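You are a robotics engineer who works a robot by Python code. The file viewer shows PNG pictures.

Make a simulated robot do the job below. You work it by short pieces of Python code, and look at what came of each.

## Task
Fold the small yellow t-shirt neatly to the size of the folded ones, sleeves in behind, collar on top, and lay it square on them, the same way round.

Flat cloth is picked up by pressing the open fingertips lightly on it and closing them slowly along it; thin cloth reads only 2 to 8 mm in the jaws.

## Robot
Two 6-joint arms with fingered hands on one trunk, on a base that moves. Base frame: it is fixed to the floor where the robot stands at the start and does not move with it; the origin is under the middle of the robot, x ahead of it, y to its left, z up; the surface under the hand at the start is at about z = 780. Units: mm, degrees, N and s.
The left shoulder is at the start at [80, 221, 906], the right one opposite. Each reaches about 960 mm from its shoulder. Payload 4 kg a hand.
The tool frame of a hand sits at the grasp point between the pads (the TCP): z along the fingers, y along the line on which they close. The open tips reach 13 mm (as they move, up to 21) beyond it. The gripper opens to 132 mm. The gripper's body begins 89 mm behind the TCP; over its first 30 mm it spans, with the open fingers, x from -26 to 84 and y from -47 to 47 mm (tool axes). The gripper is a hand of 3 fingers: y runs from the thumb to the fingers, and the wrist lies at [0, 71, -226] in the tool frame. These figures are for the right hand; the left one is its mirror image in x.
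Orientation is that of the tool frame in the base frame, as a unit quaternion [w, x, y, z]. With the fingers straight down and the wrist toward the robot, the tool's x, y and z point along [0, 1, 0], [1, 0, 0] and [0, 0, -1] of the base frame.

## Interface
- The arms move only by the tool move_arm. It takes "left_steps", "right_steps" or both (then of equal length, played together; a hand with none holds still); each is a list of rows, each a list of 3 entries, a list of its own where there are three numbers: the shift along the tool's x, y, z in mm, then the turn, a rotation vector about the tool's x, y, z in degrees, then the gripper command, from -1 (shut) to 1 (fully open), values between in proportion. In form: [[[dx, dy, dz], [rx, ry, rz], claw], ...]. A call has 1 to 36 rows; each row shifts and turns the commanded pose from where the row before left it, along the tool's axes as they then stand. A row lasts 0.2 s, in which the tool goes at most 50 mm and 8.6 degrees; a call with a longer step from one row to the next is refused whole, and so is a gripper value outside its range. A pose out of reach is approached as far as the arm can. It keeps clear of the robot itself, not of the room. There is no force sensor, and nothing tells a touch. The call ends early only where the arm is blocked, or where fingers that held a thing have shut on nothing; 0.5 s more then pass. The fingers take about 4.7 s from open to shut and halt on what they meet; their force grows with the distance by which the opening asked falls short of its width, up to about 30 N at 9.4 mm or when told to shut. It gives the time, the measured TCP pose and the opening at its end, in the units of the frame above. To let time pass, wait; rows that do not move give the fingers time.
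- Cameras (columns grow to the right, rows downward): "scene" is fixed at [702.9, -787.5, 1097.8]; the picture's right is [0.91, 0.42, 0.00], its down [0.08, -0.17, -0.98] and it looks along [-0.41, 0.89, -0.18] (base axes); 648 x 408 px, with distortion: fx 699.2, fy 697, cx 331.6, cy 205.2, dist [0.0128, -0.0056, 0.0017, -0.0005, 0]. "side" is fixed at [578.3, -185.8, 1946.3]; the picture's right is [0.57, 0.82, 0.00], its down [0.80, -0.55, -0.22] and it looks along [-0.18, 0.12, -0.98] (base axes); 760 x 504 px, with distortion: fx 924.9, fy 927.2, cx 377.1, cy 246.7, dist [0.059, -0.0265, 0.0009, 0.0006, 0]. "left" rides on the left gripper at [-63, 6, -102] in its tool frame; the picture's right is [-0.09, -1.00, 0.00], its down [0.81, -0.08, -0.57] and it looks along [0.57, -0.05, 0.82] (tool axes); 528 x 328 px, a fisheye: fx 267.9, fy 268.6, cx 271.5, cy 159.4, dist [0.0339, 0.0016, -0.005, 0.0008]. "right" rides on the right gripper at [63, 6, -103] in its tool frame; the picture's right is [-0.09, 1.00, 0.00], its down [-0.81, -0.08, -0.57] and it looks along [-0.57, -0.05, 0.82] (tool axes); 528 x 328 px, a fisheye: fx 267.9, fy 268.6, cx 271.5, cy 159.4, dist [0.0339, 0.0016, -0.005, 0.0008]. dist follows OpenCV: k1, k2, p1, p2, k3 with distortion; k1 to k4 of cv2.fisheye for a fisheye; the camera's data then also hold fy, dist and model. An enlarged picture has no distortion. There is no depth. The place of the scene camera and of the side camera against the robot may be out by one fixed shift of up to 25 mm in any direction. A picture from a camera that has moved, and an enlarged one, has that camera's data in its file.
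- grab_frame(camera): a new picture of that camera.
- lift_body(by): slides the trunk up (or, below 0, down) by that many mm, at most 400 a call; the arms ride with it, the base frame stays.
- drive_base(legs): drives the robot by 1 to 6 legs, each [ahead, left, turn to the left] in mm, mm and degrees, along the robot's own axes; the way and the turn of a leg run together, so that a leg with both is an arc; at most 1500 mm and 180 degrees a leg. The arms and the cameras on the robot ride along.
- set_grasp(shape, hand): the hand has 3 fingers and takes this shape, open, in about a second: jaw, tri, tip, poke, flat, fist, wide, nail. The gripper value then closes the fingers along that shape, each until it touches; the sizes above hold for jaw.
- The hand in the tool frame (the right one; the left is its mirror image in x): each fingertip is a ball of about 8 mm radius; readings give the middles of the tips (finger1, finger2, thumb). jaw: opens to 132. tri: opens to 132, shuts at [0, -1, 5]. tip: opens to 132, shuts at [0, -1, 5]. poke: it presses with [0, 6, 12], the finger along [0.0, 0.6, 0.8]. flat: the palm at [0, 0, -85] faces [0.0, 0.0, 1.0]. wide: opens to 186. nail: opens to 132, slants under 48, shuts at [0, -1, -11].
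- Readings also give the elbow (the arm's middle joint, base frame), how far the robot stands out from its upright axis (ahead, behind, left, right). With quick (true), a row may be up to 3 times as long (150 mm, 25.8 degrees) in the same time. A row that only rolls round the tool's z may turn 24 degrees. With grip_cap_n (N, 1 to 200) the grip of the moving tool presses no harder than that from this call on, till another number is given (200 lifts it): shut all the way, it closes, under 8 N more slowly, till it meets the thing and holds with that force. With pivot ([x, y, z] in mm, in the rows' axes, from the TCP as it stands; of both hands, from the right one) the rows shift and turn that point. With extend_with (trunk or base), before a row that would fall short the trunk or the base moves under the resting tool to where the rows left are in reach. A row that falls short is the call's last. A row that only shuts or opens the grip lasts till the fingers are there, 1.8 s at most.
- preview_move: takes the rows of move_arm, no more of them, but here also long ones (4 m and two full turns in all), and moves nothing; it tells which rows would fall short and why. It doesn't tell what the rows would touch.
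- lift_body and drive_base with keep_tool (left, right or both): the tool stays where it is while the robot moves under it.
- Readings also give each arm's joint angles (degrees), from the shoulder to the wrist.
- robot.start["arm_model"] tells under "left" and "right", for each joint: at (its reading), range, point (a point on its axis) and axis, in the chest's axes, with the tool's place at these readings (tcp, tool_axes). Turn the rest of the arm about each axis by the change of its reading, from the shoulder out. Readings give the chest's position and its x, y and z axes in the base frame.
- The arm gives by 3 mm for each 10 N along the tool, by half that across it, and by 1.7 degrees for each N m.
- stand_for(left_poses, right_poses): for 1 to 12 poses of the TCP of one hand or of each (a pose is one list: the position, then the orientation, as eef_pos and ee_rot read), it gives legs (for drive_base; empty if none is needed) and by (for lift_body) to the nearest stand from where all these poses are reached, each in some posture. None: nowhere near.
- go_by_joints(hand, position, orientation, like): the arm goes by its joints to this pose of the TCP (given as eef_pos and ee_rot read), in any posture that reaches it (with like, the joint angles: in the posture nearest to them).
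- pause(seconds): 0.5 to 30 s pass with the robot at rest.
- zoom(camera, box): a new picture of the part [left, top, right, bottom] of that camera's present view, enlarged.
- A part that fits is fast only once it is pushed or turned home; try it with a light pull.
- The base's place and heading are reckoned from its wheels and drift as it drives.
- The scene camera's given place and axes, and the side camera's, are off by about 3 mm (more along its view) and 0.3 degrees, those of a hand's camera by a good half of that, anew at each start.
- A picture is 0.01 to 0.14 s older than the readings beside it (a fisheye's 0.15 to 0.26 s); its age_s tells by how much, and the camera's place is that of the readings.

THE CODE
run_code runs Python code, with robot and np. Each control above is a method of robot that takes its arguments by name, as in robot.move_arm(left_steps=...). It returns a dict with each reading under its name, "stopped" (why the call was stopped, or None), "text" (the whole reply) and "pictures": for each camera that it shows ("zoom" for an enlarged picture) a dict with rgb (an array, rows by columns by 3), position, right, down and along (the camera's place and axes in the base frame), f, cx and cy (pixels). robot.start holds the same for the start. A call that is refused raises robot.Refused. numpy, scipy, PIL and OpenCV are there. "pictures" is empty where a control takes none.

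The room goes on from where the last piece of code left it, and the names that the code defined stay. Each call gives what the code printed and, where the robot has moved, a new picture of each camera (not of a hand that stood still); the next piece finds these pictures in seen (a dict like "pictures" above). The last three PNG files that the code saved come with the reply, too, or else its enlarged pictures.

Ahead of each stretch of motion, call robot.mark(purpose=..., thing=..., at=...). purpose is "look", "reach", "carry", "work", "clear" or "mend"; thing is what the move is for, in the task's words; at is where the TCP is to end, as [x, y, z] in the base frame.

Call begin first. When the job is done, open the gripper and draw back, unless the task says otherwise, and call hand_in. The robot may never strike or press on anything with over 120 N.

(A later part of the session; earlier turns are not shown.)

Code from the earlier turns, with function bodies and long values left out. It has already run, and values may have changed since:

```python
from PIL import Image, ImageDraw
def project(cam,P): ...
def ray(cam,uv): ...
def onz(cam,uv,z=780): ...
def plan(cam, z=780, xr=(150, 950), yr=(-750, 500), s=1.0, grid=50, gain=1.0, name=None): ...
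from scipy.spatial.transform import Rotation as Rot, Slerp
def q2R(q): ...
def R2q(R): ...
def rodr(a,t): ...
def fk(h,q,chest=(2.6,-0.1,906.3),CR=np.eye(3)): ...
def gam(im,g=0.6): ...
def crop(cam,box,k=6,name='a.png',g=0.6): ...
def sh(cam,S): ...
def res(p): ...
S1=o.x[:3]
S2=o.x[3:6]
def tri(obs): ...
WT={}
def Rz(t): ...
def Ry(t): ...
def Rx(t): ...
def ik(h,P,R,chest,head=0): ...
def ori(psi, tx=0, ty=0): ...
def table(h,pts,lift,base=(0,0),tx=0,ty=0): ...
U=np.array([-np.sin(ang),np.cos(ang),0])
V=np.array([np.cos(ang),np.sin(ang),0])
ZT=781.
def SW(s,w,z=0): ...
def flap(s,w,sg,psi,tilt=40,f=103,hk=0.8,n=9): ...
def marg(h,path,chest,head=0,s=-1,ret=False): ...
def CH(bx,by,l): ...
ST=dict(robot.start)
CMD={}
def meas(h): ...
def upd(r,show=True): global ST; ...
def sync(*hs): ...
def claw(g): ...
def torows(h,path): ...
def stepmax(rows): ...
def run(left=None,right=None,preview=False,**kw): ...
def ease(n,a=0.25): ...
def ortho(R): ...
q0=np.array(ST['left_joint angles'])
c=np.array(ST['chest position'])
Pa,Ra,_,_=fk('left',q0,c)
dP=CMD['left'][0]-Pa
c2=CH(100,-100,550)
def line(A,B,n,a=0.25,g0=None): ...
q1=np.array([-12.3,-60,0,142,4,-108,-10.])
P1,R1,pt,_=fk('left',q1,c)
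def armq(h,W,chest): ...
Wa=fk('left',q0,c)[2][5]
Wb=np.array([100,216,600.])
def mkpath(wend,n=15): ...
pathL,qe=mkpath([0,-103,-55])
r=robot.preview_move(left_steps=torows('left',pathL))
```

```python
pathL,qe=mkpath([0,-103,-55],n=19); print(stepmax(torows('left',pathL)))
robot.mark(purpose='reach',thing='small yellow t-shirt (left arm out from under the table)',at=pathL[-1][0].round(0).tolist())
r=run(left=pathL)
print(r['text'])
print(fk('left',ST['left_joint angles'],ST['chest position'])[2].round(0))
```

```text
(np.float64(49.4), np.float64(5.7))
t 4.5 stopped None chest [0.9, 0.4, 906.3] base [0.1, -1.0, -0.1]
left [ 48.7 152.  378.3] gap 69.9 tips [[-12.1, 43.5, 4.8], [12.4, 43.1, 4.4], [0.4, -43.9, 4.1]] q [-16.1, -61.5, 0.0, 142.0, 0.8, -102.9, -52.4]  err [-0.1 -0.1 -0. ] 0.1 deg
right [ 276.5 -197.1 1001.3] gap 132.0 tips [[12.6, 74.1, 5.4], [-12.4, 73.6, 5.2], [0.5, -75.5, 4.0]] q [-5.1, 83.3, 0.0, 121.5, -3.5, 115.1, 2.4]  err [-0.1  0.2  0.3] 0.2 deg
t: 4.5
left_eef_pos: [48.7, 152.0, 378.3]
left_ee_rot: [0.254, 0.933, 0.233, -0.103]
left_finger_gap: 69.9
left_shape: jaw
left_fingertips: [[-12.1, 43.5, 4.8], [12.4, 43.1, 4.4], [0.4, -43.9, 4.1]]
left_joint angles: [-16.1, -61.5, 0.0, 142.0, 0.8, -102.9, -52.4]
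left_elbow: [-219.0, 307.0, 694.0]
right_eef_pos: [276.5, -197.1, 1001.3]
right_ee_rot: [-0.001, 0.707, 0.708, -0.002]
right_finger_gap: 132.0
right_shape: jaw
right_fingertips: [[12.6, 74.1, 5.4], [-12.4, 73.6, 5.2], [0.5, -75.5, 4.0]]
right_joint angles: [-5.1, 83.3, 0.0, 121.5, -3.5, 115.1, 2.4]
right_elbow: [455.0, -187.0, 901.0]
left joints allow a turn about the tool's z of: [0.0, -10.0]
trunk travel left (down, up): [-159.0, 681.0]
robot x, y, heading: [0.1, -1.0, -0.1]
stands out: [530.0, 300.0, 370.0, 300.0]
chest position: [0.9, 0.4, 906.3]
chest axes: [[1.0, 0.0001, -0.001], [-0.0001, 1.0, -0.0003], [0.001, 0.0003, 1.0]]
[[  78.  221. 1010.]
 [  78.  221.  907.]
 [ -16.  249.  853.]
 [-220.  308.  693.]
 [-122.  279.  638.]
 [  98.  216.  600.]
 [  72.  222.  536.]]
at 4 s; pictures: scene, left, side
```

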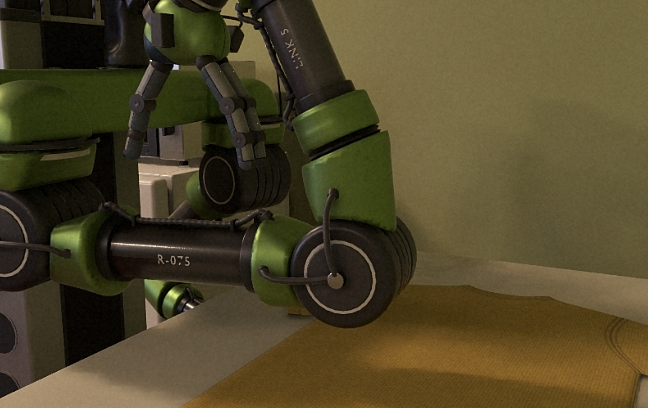

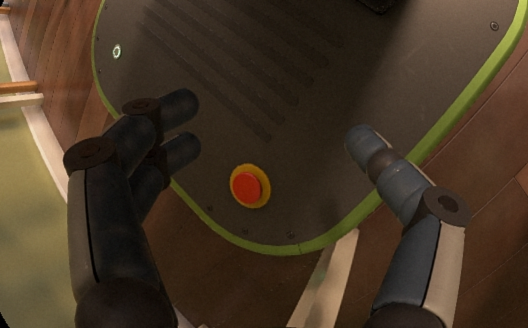

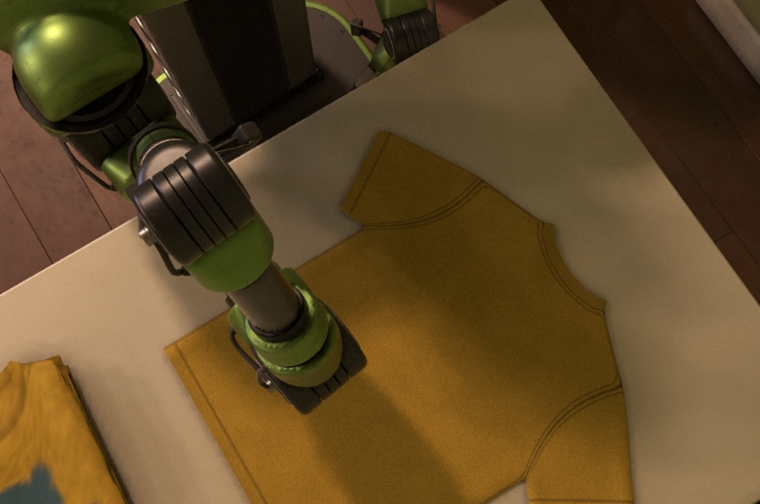

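```python
robot.mark(purpose='reach',thing='small yellow t-shirt (trunk up to working height)',at=[49,152,928])
r=robot.lift_body(by=400); upd(r,False); print(r['stopped'],r['left_eef_pos'])
if not r['stopped']:
    r=robot.lift_body(by=150); upd(r,False)
sync(); upd(r)
```

```text
None [49.7, 152.4, 778.1]
t 12.7 stopped None chest [1.6, 0.5, 1456.4] base [0.1, -1.0, -0.1]
left [ 49.6 152.8 928.2] gap 69.9 tips [[-12.1, 43.5, 4.8], [12.4, 43.1, 4.4], [0.4, -43.9, 4.1]] q [-14.3, -61.4, 0.0, 142.0, 0.1, -102.9, -54.1]  err [0. 0. 0.] 0.0 deg
right [ 277.4 -196.6 1550.5] gap 132.0 tips [[12.6, 74.1, 5.4], [-12.4, 73.6, 5.2], [0.5, -75.5, 4.0]] q [-5.2, 83.2, 0.0, 121.6, -3.6, 115.2, 2.4]  err [0. 0. 0.] 0.0 deg
at 13 s; pictures: scene, right, left, side
```

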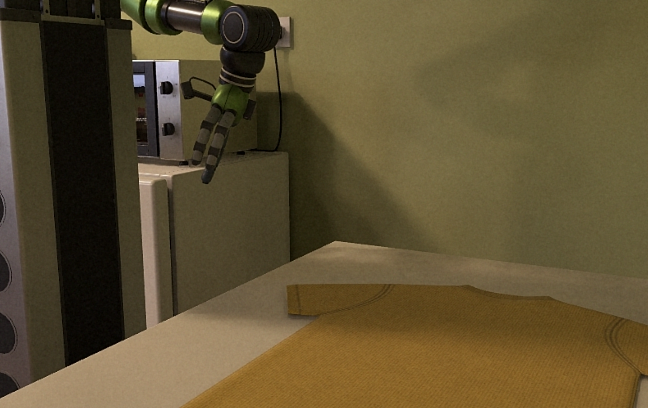

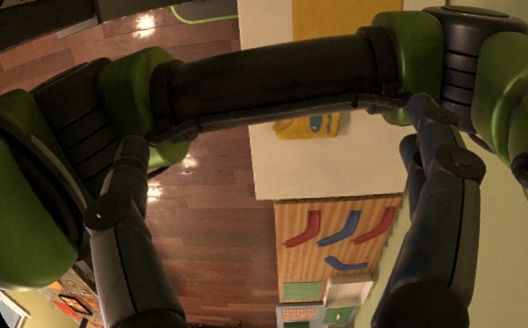

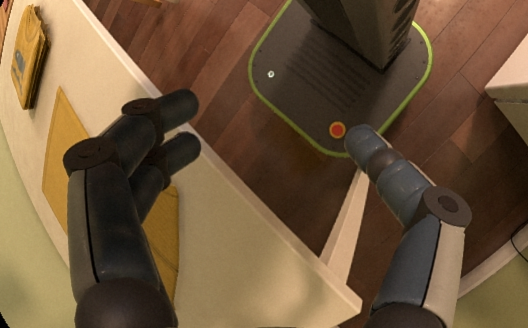

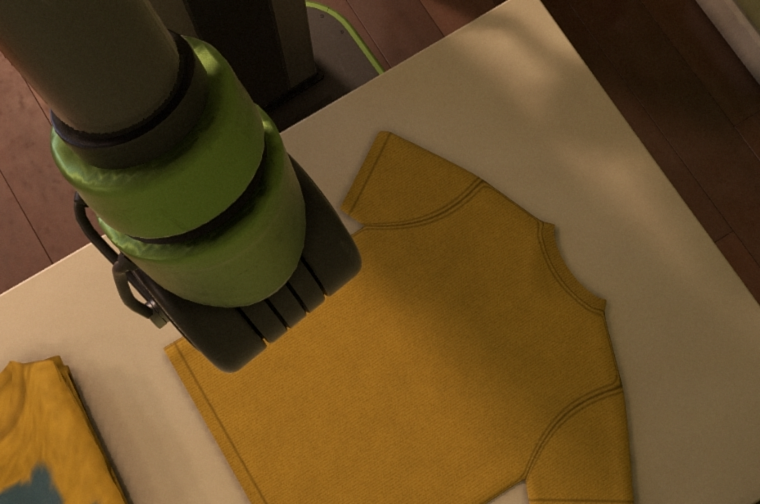

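```python
PICS={'lift':dict(seen)}
robot.mark(purpose='reach',thing='small yellow t-shirt (working stand)',at=[150,53,928])
r=robot.drive_base(legs=[[100,-100,0]]); upd(r,False); sync(); upd(r)
c=np.array(ST['chest position']); hd=ST['robot x, y, heading'][2]
PR=SW(24,-160,ZT+85); RR=ori(200)
so=[x for x in ik('right',PR,RR,c,hd) if x[2]==0 and x[3]==-1][0]; print(so)
qa=np.array(ST['right_joint angles'])
for t in np.linspace(0,1,11):
    P,R,pt,_=fk('right',qa+(so[0]-qa)*t,c); print(P.round(0),pt[5].round(0),R[:,2].round(2))
```

```text
t 14.6 stopped None chest [104.2, -102.0, 1456.4] base [101.6, -99.3, 0.3]
left [151.1  51.1 928.8] gap 69.9 tips [[-12.1, 43.5, 4.8], [12.4, 43.1, 4.4], [0.4, -43.9, 4.1]] q [-14.3, -61.4, 0.0, 142.1, 0.1, -102.9, -54.1]  err [0. 0. 0.] 0.0 deg
right [ 381.  -298.6 1550.2] gap 132.0 tips [[12.6, 74.1, 5.4], [-12.4, 73.6, 5.2], [0.5, -75.5, 4.0]] q [-5.1, 83.3, 0.0, 121.5, -3.5, 115.2, 2.4]  err [0. 0. 0.] 0.0 deg
(array([  5.3782348 , -43.40746727,   0.        , 128.5232266 ,
        20.99611073, -49.67300419, 146.37806159]), np.float64(18.4767734040131), 0, -1)
[ 377. -299. 1552.] [ 448. -299. 1778.] [ 0. -0. -1.]
[ 338. -334. 1549.] [ 507. -300. 1711.] [-0.47 -0.21 -0.86]
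[ 330. -368. 1582.] [ 551. -303. 1634.] [-0.8  -0.4  -0.46]
[ 370. -396. 1622.] [ 577. -309. 1549.] [-0.83 -0.55  0.07]
[ 458. -418. 1634.] [ 585. -316. 1462.] [-0.56 -0.65  0.52]
[ 568. -431. 1587.] [ 573. -324. 1377.] [-0.06 -0.7   0.71]
[ 663. -434. 1471.] [ 543. -330. 1296.] [ 0.45 -0.68  0.57]
[ 702. -424. 1302.] [ 497. -335. 1224.] [ 0.78 -0.6   0.15]
[ 660. -399. 1115.] [ 437. -337. 1165.] [ 0.8  -0.45 -0.39]
[ 537. -360.  957.] [ 367. -337. 1120.] [ 0.5  -0.24 -0.83]
[ 357. -309.  866.] [ 290. -333. 1092.] [ 0.01  0.   -1.  ]
at 15 s; pictures: scene, right, left, side
```

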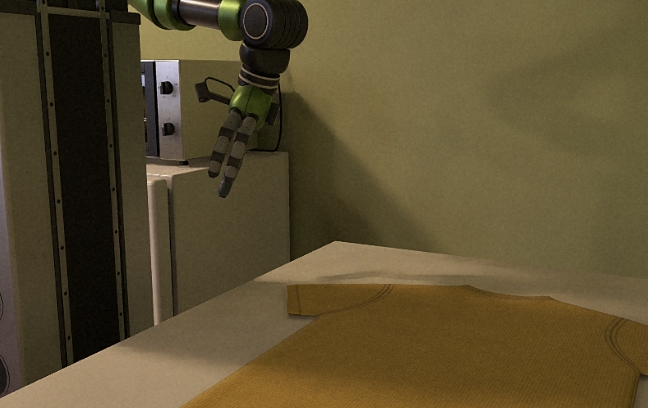

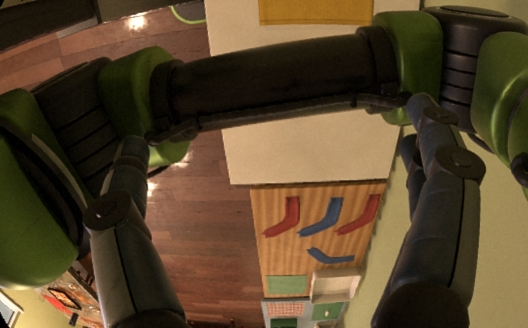

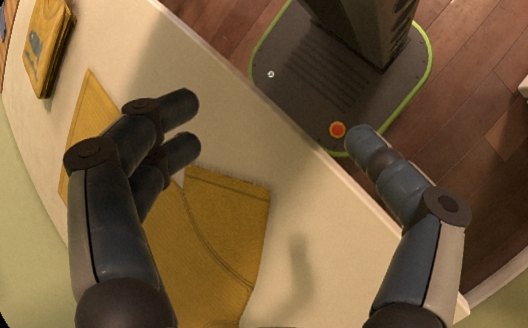

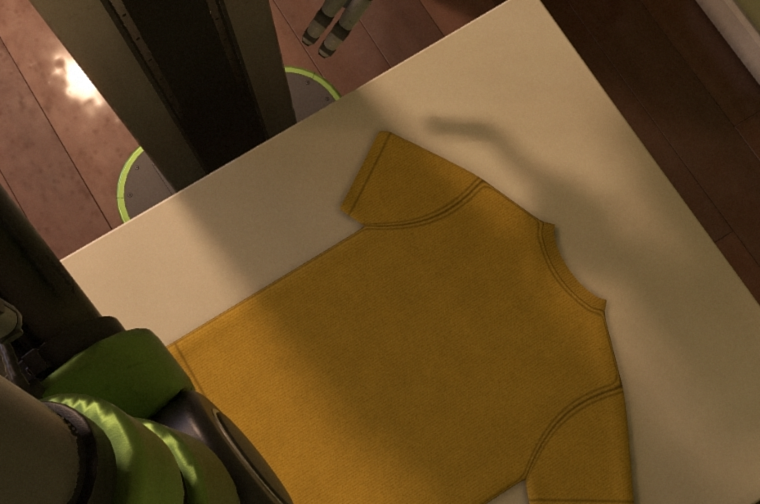

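```python
PICS['stand']=dict(seen)
PR=SW(24,-160,ZT+110); RR=ori(200)
so=[x for x in ik('right',PR,RR,c,hd) if x[2]==0 and x[3]==-1][0]; print(so)
robot.mark(purpose='reach',thing='near hem corner of the small yellow t-shirt',at=PR.round(0).tolist())
try:
    r=robot.go_by_joints(hand='right',position=PR.tolist(),orientation=R2q(RR),like=so[0].tolist()); CMD['right']=(PR,RR); upd(r)
except robot.Refused as e: print('refused',e)
```

```text
(array([  5.3782348 , -44.09768907,   0.        , 132.96129653,
        19.9503501 , -53.18447329, 148.05448489]), np.float64(14.038703469648084), 0, -1)
t 22.8 stopped None chest [99.1, -99.7, 1456.4] base [101.4, -99.1, 0.3]
left [147.6  52.7 928.8] gap 69.9 tips [[-12.1, 43.5, 4.8], [12.4, 43.1, 4.4], [0.4, -43.9, 4.1]] q [-14.5, -61.5, 0.0, 142.1, 0.2, -102.9, -53.9]  err [-3.5  1.6  0. ] 0.1 deg
right [ 356.9 -307.6  891.2] gap 132.0 tips [[12.6, 74.1, 5.4], [-12.4, 73.6, 5.2], [0.5, -75.5, 4.0]] q [5.7, -43.5, 0.0, 132.9, 19.9, -54.0, 147.6]  err [-0.4  0.2  0.2] 0.4 deg
at 23 s; pictures: scene, right, left, side
```

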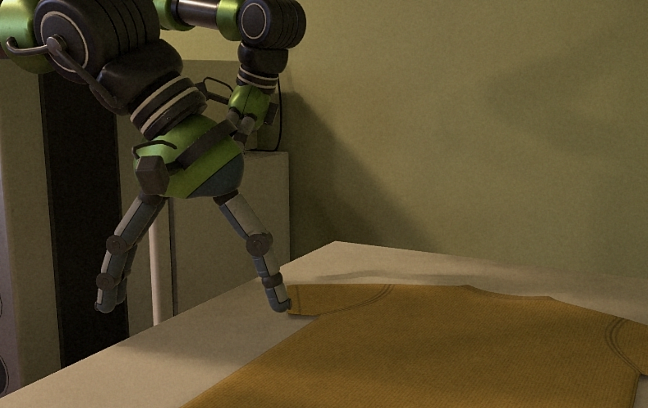

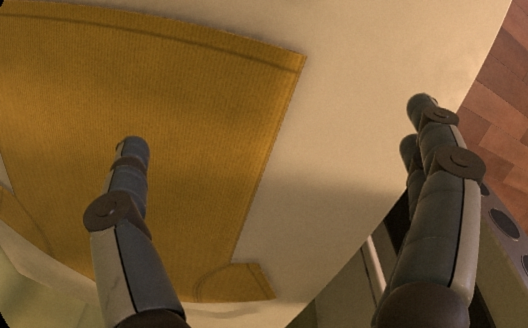

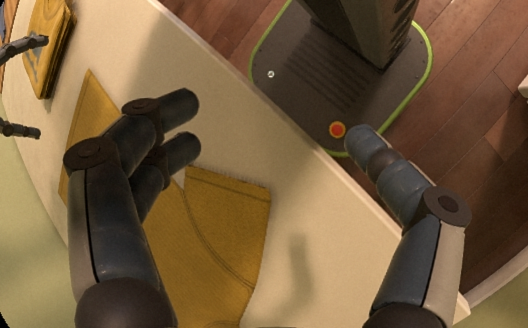

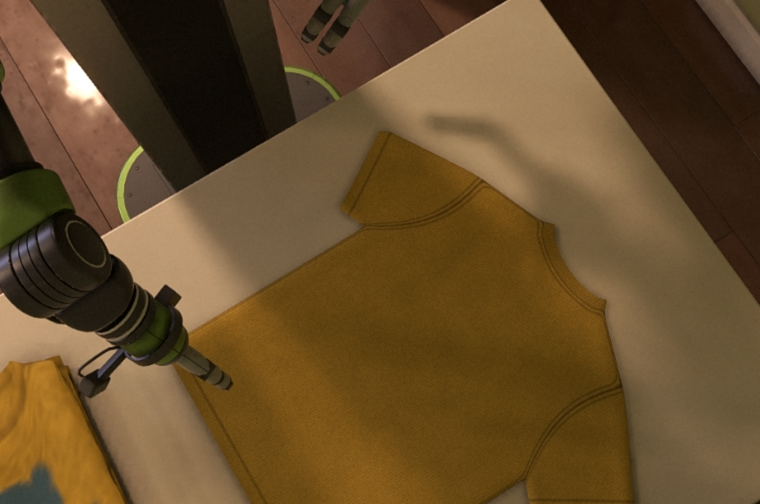

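```python
PICS['rpre']=dict(seen)
c=np.array(ST['chest position'])
PL=SW(352,-232,ZT+100); RL=ori(187)
so=[x for x in ik('left',PL,RL,c,hd) if x[2]==0 and x[3]==-1][0]; print(so)
qa=np.array(ST['left_joint angles'])
for t in np.linspace(0,1,6):
    P,R,pt,_=fk('left',qa+(so[0]-qa)*t,c); print(P.round(0),pt[3].round(0),R[:,2].round(2))
robot.mark(purpose='reach',thing='near sleeve of the small yellow t-shirt',at=PL.round(0).tolist())
try:
    r=robot.go_by_joints(hand='left',position=PL.tolist(),orientation=R2q(RL),like=so[0].tolist()); CMD['left']=(PL,RL); upd(r)
except robot.Refused as e: print('refused',e)
```

```text
(array([ -63.23271121,  -41.82233936,    0.        ,  130.52598949,
        -38.5925398 ,  -76.19678929, -104.77756043]), np.float64(16.47401051026287), 0, -1)
[146.  53. 929.] [-124.  199. 1244.] [-0.07 -0.52 -0.85]
[172.  67. 910.] [ -93.  243. 1223.] [-0.14 -0.45 -0.88]
[203.  73. 895.] [ -54.  277. 1203.] [-0.18 -0.35 -0.92]
[236.  68. 884.] [ -12.  302. 1185.] [-0.18 -0.23 -0.96]
[271.  52. 879.] [  33.  316. 1167.] [-0.12 -0.1  -0.99]
[303.  23. 881.] [  78.  319. 1152.] [ 0.01  0.   -1.  ]
t 25.2 stopped None chest [100.3, -99.4, 1456.4] base [101.4, -99.1, 0.3]
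left [299.8  23.4 880.6] gap 69.9 tips [[-12.1, 43.5, 4.8], [12.4, 43.1, 4.4], [0.4, -43.9, 4.1]] q [-64.8, -42.0, 0.0, 130.7, -38.6, -77.3, -103.7]  err [-0.4  0.2 -0.4] 0.2 deg
right [ 357.7 -307.5  891. ] gap 132.0 tips [[12.6, 74.1, 5.4], [-12.4, 73.6, 5.2], [0.5, -75.5, 4.0]] q [5.7, -43.5, 0.0, 132.9, 19.9, -54.0, 147.6]  err [0.4 0.3 0. ] 0.4 deg
at 25 s; pictures: scene, left, side
```

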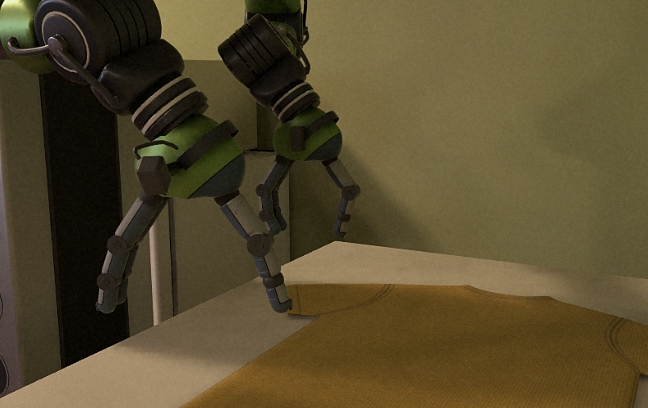

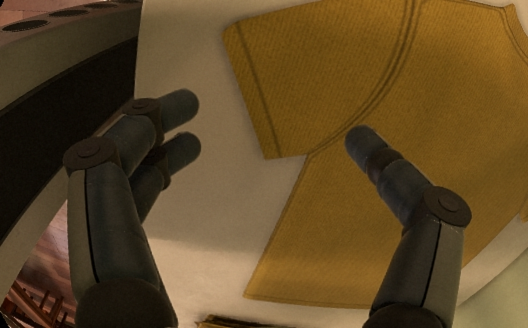

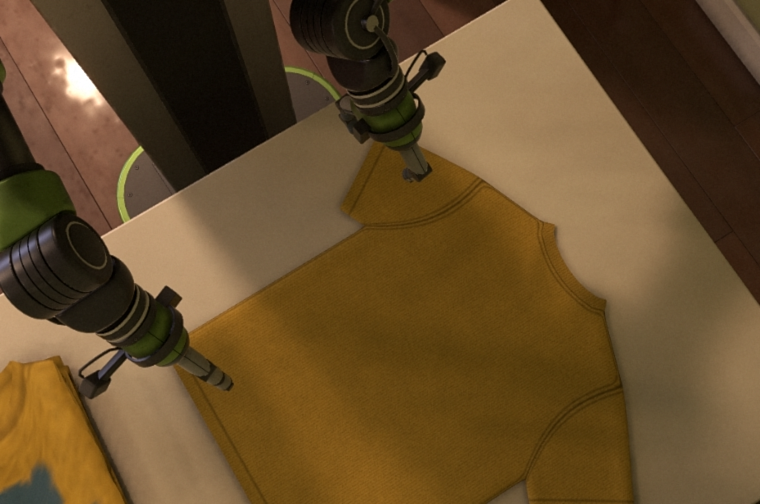

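```python
PICS['lpre']=dict(seen)
cl=robot.grab_frame(camera='left')['pictures']['left']; cr=robot.grab_frame(camera='right')['pictures']['right']
PICS['lpre']['left']=cl; PICS['lpre']['right']=cr
def side_by(ims,name):
    W=sum(i.width for i in ims); H=max(i.height for i in ims); I=Image.new('RGB',(W,H)); x=0
    for i in ims: I.paste(i,(x,0)); x+=i.width
    I.save(name)
kw=dict(z=783,xr=(220,460),yr=(-380,160),s=2.4,grid=20,gain=1.5)
a=plan(cl,**kw); b=plan(cr,**kw)
I=Image.new('RGB',(a.width,a.height*2)); I.paste(a,(0,0)); I.paste(b,(0,a.height)); I.save('a.png')
zl=robot.zoom(camera='left',box=[200,0,380,180])['pictures']['zoom']; Image.fromarray(gam(zl['rgb'])).save('b.png')
zr=robot.zoom(camera='right',box=[230,20,330,120])['pictures']['zoom']; Image.fromarray(gam(zr['rgb'])).save('c.png')
```

```text
at 25 s; pictures: a.png, b.png, c.png
```

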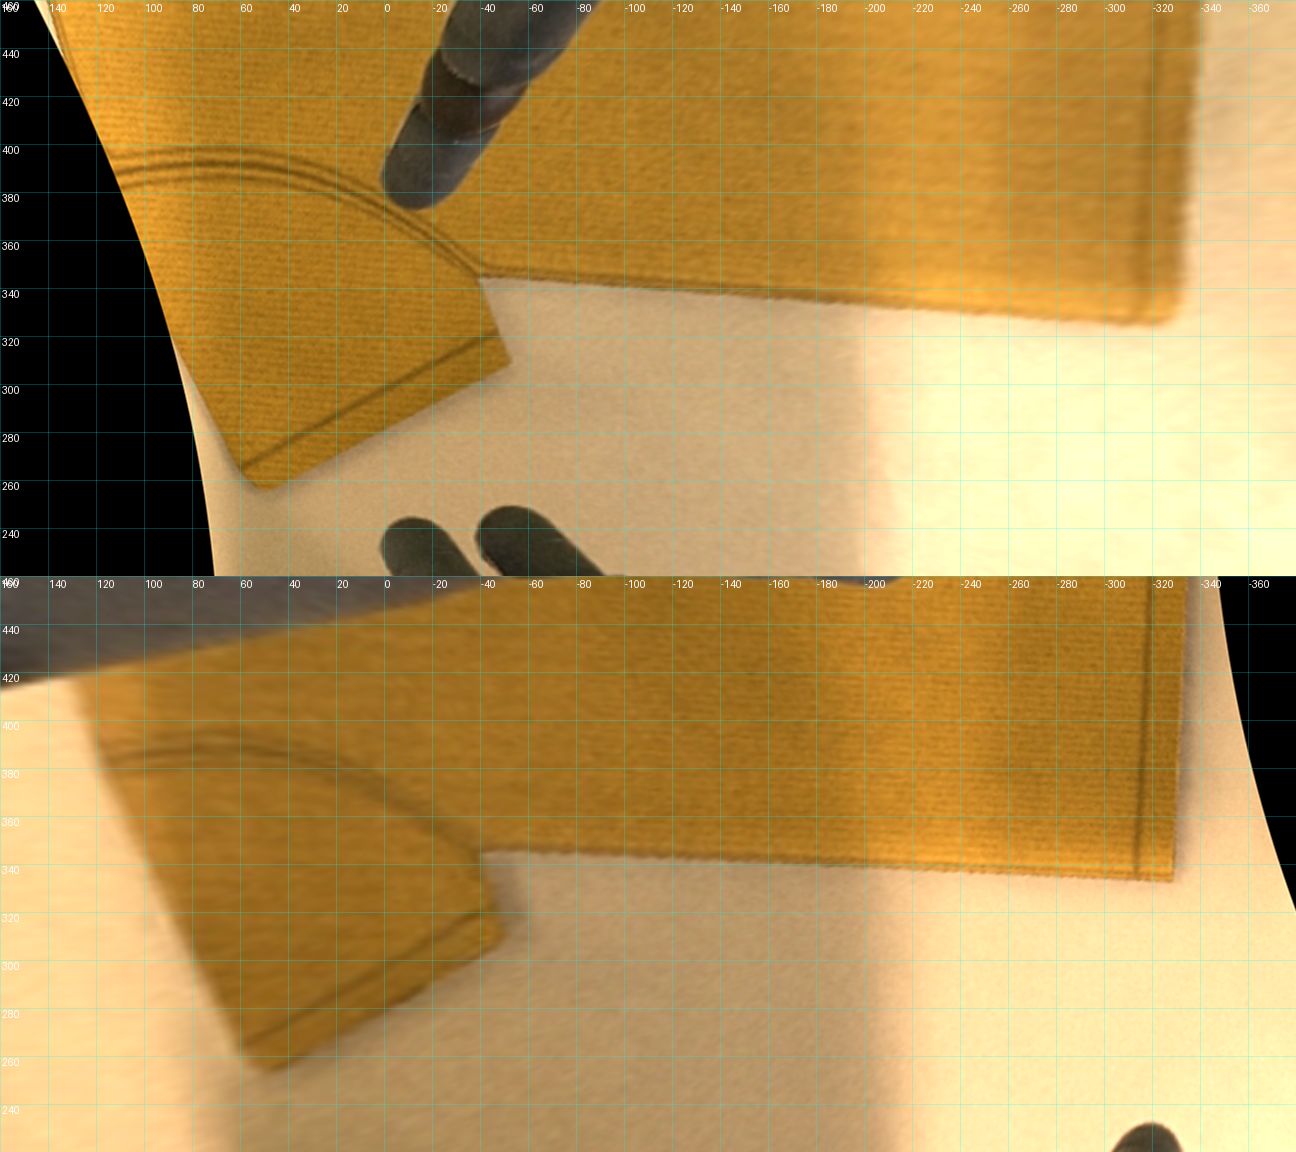

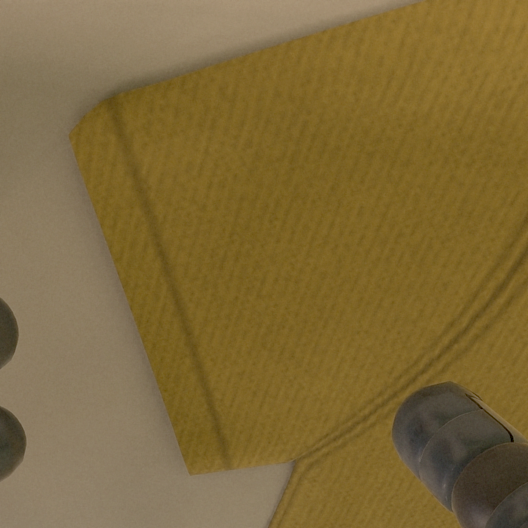

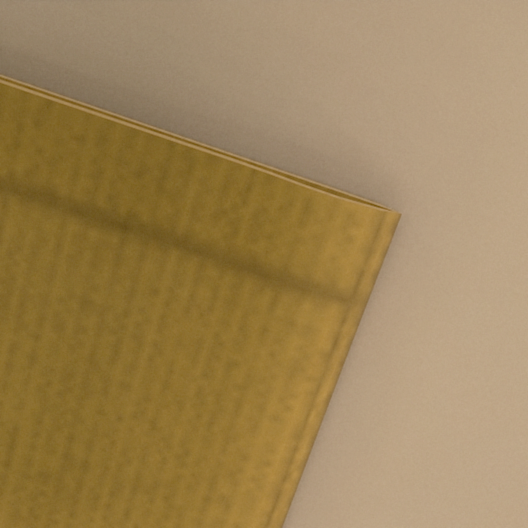

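```python
def yv(psi): return np.array([np.cos(np.radians(psi)),np.sin(np.radians(psi)),0])
gL,gR=46,36; ZP=792.8
RL=ori(187); RR=ori(196)
PL=np.array([279,22,ZP])-yv(187)*(gL/2+8); PR=np.array([341,-311,ZP])-yv(196)*(gR/2+8)
def descend(h,P,R,g0,g,n=19,na=14):
    Pa,Ra=CMD[h]; sl=Slerp([0,1],Rot.from_matrix([Ra,R])); out=[]
    ez=ease(n,0.3); exy=np.r_[ease(na,0.3),np.ones(n-na)]
    for i in range(n):
        p=Pa+(P-Pa)*np.array([exy[i],exy[i],ez[i]]); out.append((p,sl(min(exy[i],1)).as_matrix(),g))
    return out
pl_=descend('left',PL,RL,70,gL); pr_=descend('right',PR,RR,132,gR)
robot.mark(purpose='reach',thing='near sleeve and near hem corner of the small yellow t-shirt',at=PL.round(0).tolist())
r=run(left=pl_,right=pr_)
```

```text
t 29.5 stopped None chest [99.1, -99.4, 1456.5] base [101.4, -99.1, 0.3]
left [309.2  26.1 795.8] gap 46.2 tips [[-11.6, 31.4, 5.1], [12.3, 30.7, 5.6], [-0.5, -32.2, 4.0]] q [-59.7, -38.4, 0.0, 114.8, -40.5, -64.5, -99.4]  err [-0.6  0.3  3. ] 0.2 deg
right [ 367.3 -303.6  795.3] gap 35.9 tips [[11.4, 26.1, 4.7], [-11.9, 26.6, 4.1], [0.1, -25.8, 4.0]] q [1.7, -38.5, 0.0, 114.6, 18.1, -38.9, 152.1]  err [1.3 0.2 2.5] 0.1 deg
at 30 s; pictures: scene, right, left, side
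```

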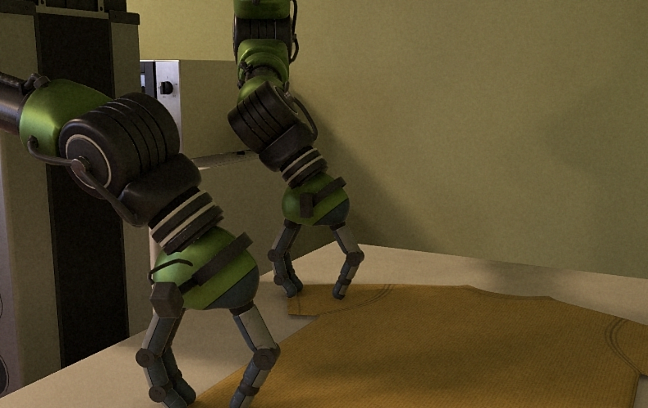

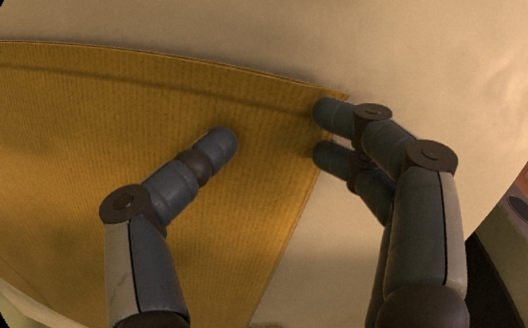

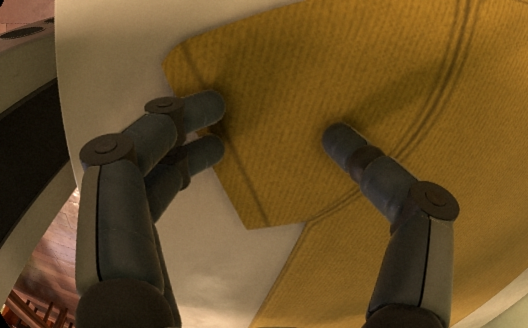

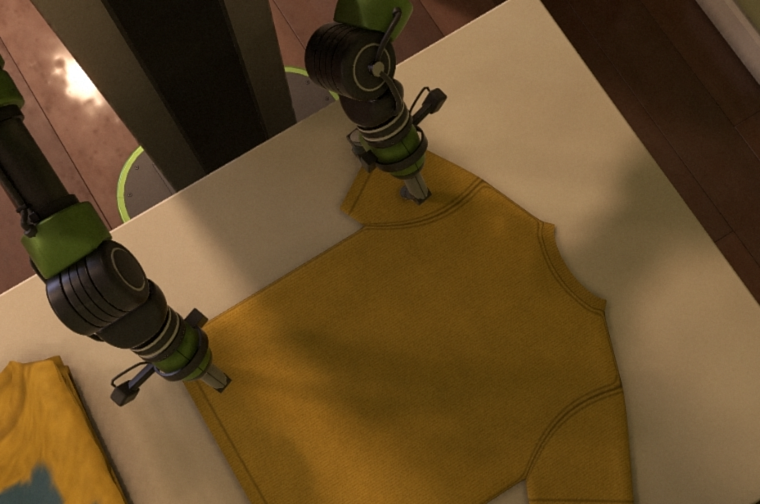

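```python
def pinch(h,g0,n,keep=-1,gend=4,dz=0,extra=3):
    # close over n rows; keep=-1: thumb stays, +1: fingers stay, 0: both move
    P,R=CMD[h]; out=[]; step=5.0
    k=int(np.ceil((g0-gend)/step)); lead=n-k
    for i in range(n+extra):
        j=min(max(i+1-lead,0),k); g=g0-(g0-gend)*j/k
        out.append((P+keep*R[:,1]*(g0-g)/2+np.array([0,0,dz*j/k]),R,g if g>=13 else 0))
    return out
robot.mark(purpose='reach',thing='pinch the near sleeve and hem corner',at=(PL-yv(187)*21).round(0).tolist())
r=run(left=pinch('left',gL,9,dz=0.5),right=pinch('right',gR,9,dz=0.5))
def zoomtips(hs=('left','right'),name='a.png',box=(170,40,370,240)):
    ims=[Image.fromarray(gam(robot.zoom(camera=h,box=list(box))['pictures']['zoom']['rgb'])) for h in hs]; side_by(ims,name)
zoomtips()
```

```text
t 32.6 stopped None chest [99.7, -99.6, 1456.4] base [101.4, -99.1, 0.3]
left [329.8  28.6 794.2] gap 8.4 tips [[-12.3, 5.2, 2.0], [12.0, 7.3, 2.5], [0.4, -2.7, -0.9]] q [-51.5, -36.9, 0.0, 113.9, -39.0, -59.9, -106.8]  err [-0.8  0.3  0.9] 0.2 deg
right [ 382.1 -299.7  794.3] gap 9.2 tips [[12.2, 8.6, 2.9], [-11.7, 8.1, 2.9], [0.1, -2.7, -0.6]] q [-0.1, -36.3, 0.0, 113.7, 16.0, -39.8, 155.4]  err [ 0.7 -0.3  1. ] 0.3 deg
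at 33 s; pictures: scene, right, left, side, a.png
```

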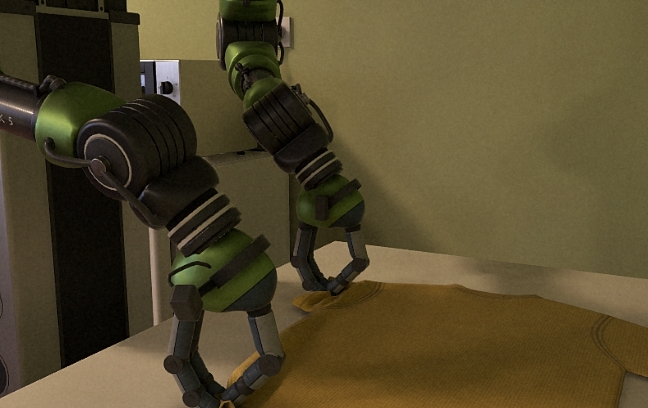

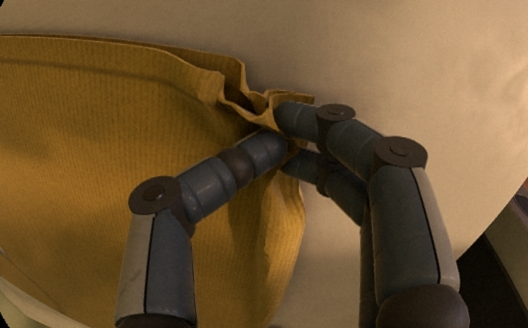

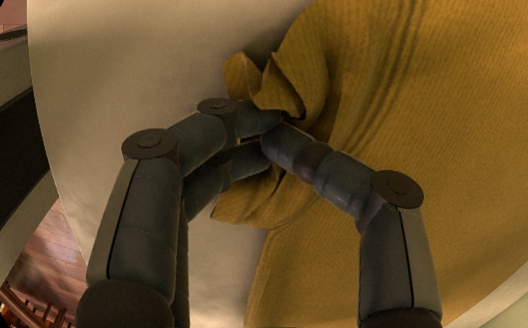

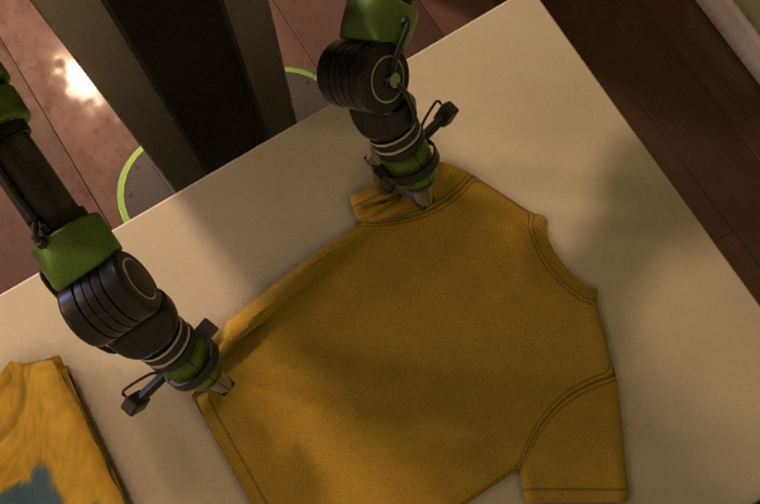

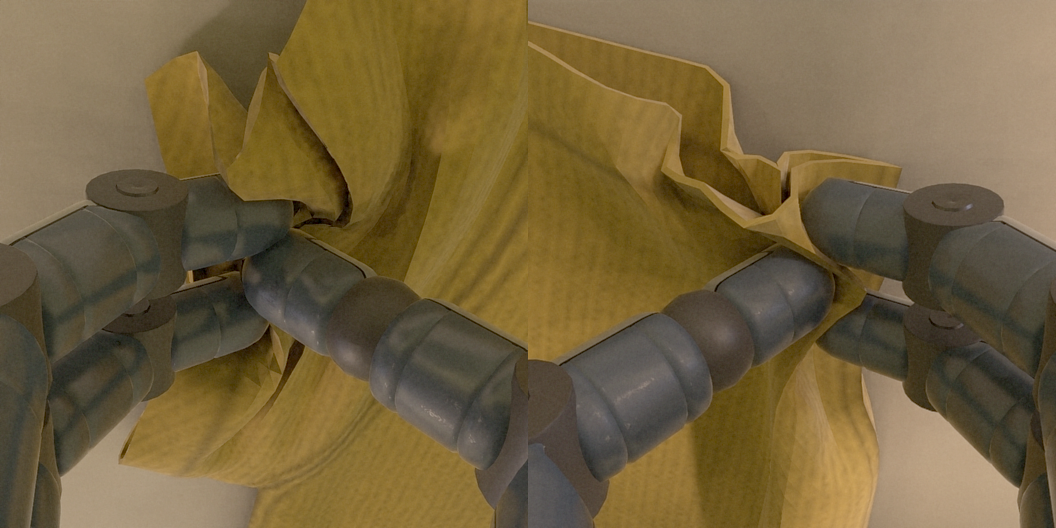

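```python
def sidecam(): return sh(robot.grab_frame(camera='side')['pictures']['side'],S2)
def scenecam(): return sh(robot.grab_frame(camera='scene')['pictures']['scene'],S1)
sd1=sidecam()
plan(sd1,z=783,xr=(220,830),yr=(-420,220),s=1.7,grid=20,gain=1.6,name='a.png')
kw=dict(z=783,xr=(240,560),yr=(-380,160),s=2.0,grid=20,gain=1.5)
a=plan(seen['left'],**kw); b=plan(seen['right'],**kw)
I=Image.new('RGB',(a.width,a.height*2)); I.paste(a,(0,0)); I.paste(b,(0,a.height)); I.save('b.png')
```

```text
at 33 s; pictures: a.png, b.png
```

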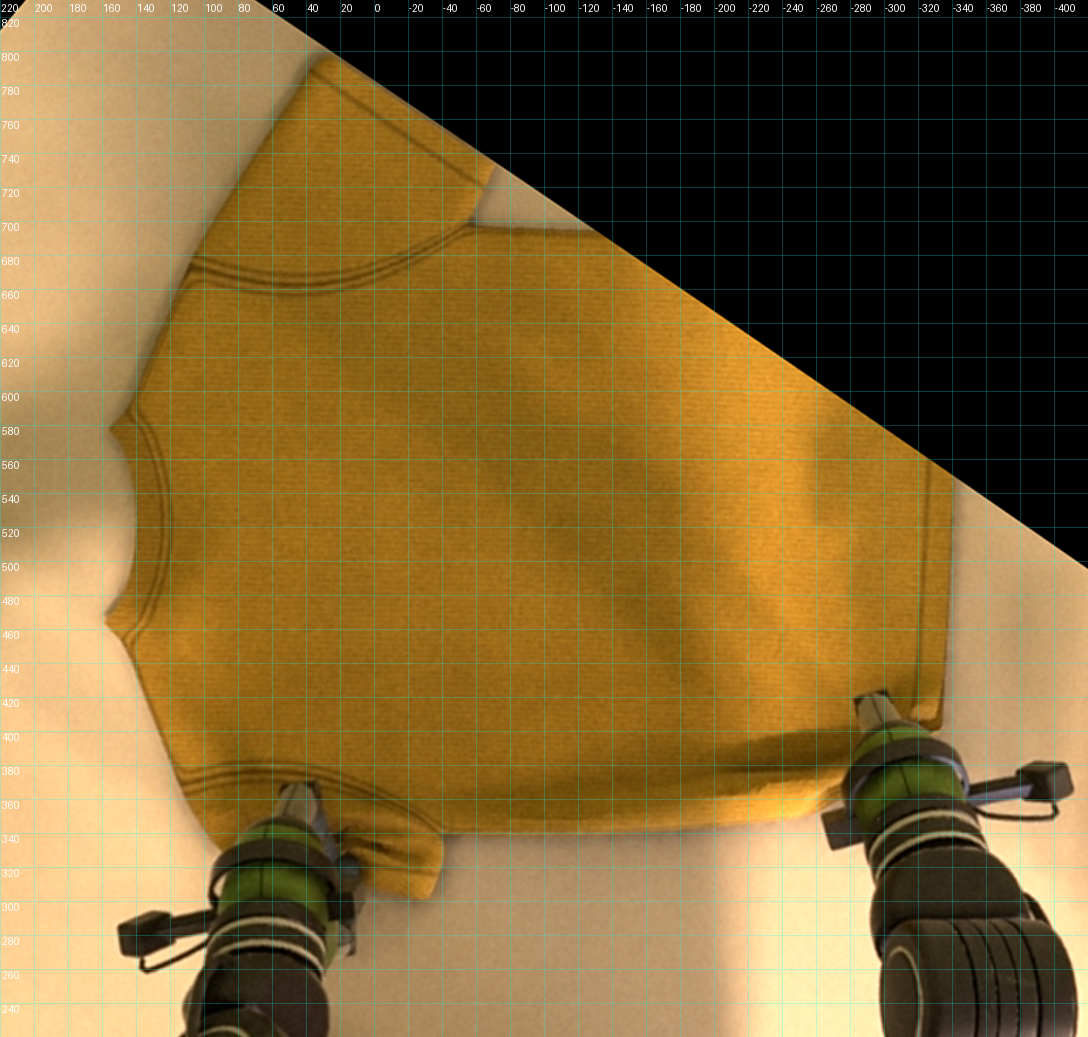

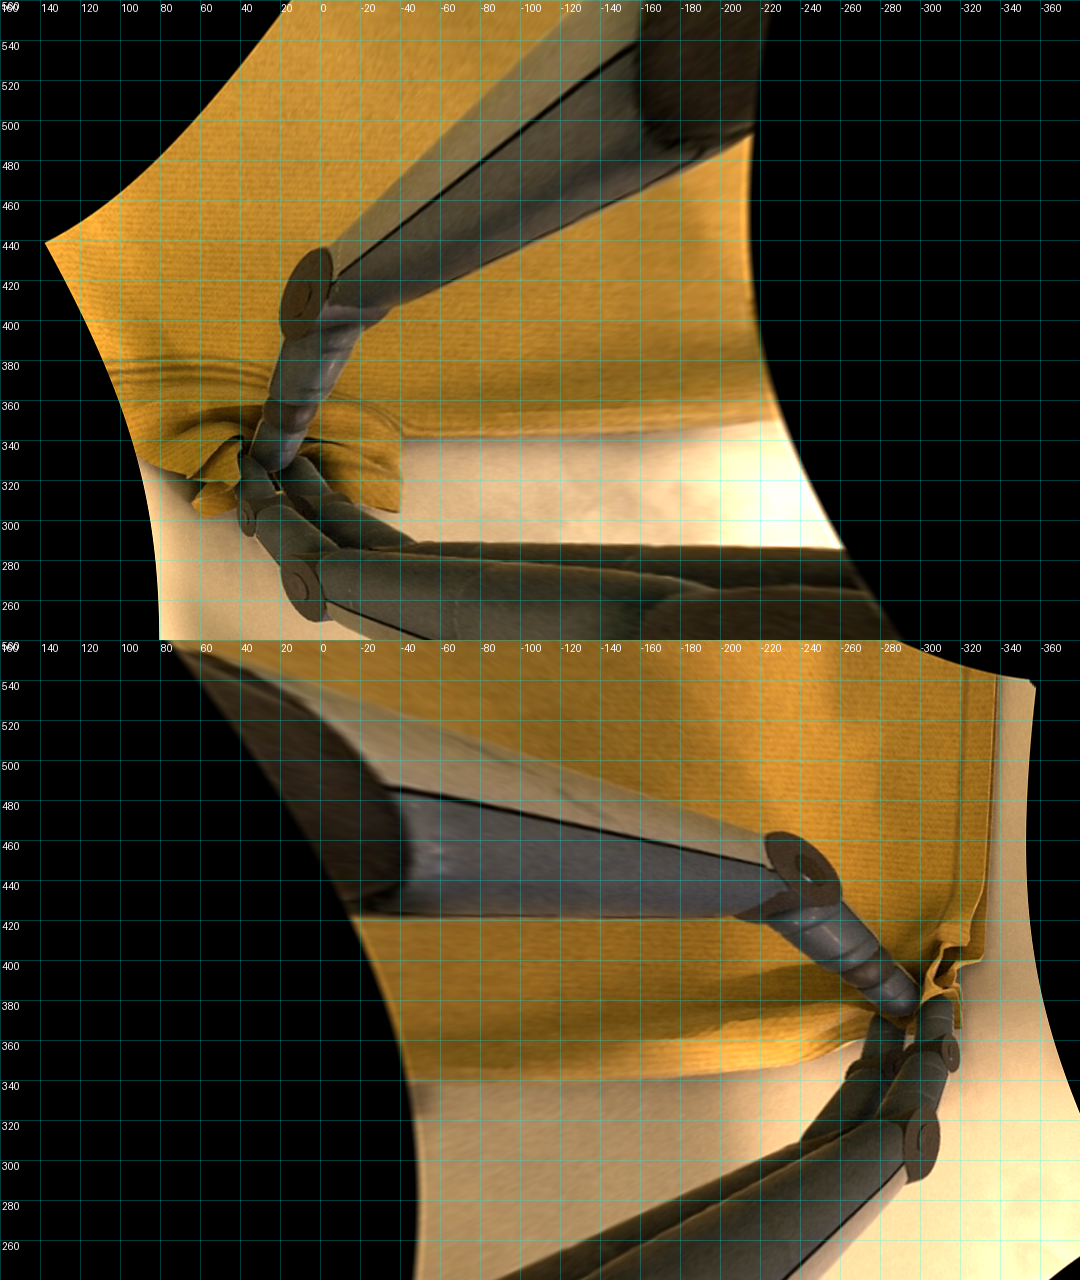

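```python
C0=np.array([502.,-338.,0])
def sw(P): d=np.array(P,float)-C0; return np.array([d@U,d@V])
def arc(h,w1,hz,z1,tilt,n=20,ds=0,dpsi=0,g=0):
    P0_,R0=CMD[h]; s0,w0=sw(P0_); out=[]
    for t in ease(n,0.25):
        a=np.pi*t; k=(1-np.cos(a))/2; k=0.75*k+0.25*t
        P=SW(s0+ds*t,w0+(w1-w0)*k,P0_[2]+hz*np.sin(a)+(z1-P0_[2])*t)
        R=Rot.from_rotvec(-U*np.radians(tilt)*t).as_matrix()@Rz(np.radians(dpsi*t))@R0
        out.append((P,R,g))
    return out
pl_=arc('left',-10,90,808,-35); pr_=arc('right',-70,48,806,-35)
c=np.array(ST['chest position'])
for h,p in (('left',pl_),('right',pr_)):
    m,qs=marg(h,[x[:2] for x in p],c,hd,ret=True); print(h,m,qs[-1].round(0),p[-1][0].round(0),p[-1][1][:,2].round(2),stepmax(torows(h,p)))
print(robot.preview_move(left_steps=torows('left',pl_),right_steps=torows('right',pr_))['text'])
```

```text
left 13.69761257669012 [ -16.    6.    0.   80.   -7.  -84. -158.] [508.  20. 808.] [-0.57  0.03 -0.82] (np.float64(19.7), np.float64(2.3))
right 6.420041525264736 [  2.  -8.   0.  95.  12. -84. 166.] [ 434. -302.  806.] [-0.57  0.03 -0.82] (np.float64(9.5), np.float64(2.3))
every row is in reach
left fingertips at the last pose, as now bent (base frame): [[502.0, 31.0, 811.0], [502.0, 7.0, 809.0], [511.0, 20.0, 808.0]]
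right fingertips at the last pose, as now bent (base frame): [[428.0, -316.0, 806.0], [423.0, -293.0, 810.0], [437.0, -301.0, 806.0]]
at 33 s; pictures: scene, side
```

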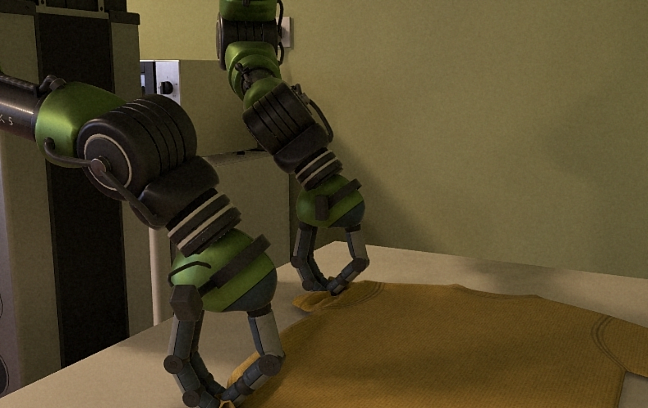

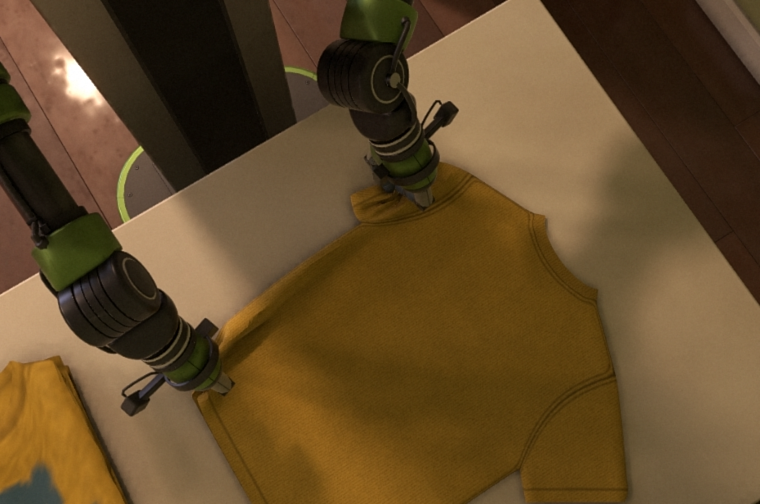

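```python
robot.mark(purpose='work',thing='fold the near side and sleeve of the small yellow t-shirt in',at=pl_[-1][0].round(0).tolist())
r=run(left=pl_[:13],right=pr_[:13])
def views(z=785,xr=(300,830),yr=(-420,220),s=1.6):
    global sd1; sd1=sidecam(); plan(sd1,z=z,xr=xr,yr=yr,s=s,grid=20,gain=1.6,name='a.png')
    Image.fromarray(gam(robot.zoom(camera='scene',box=[200,170,648,408])['pictures']['zoom']['rgb'])).save('b.png')
views()
```

```text
t 36.7 stopped None chest [101.7, -100.2, 1456.4] base [101.4, -99.1, 0.3]
left [468.2  21.8 876.6] gap 8.1 tips [[-12.3, 5.2, 2.0], [12.0, 7.3, 2.5], [0.4, -2.7, -0.9]] q [-19.8, -6.8, 0.0, 108.5, -10.5, -88.7, -155.7]  err [ 0.7 -0.3  0.2] 0.3 deg
right [ 422.5 -301.6  841.4] gap 8.9 tips [[12.2, 8.6, 2.9], [-11.7, 8.1, 2.9], [0.1, -2.7, -0.6]] q [1.0, -16.8, 0.0, 111.2, 11.5, -80.2, 165.1]  err [ 0.9 -0.4  0.4] 0.2 deg
at 37 s; pictures: scene, right, left, side, a.png, b.png
```

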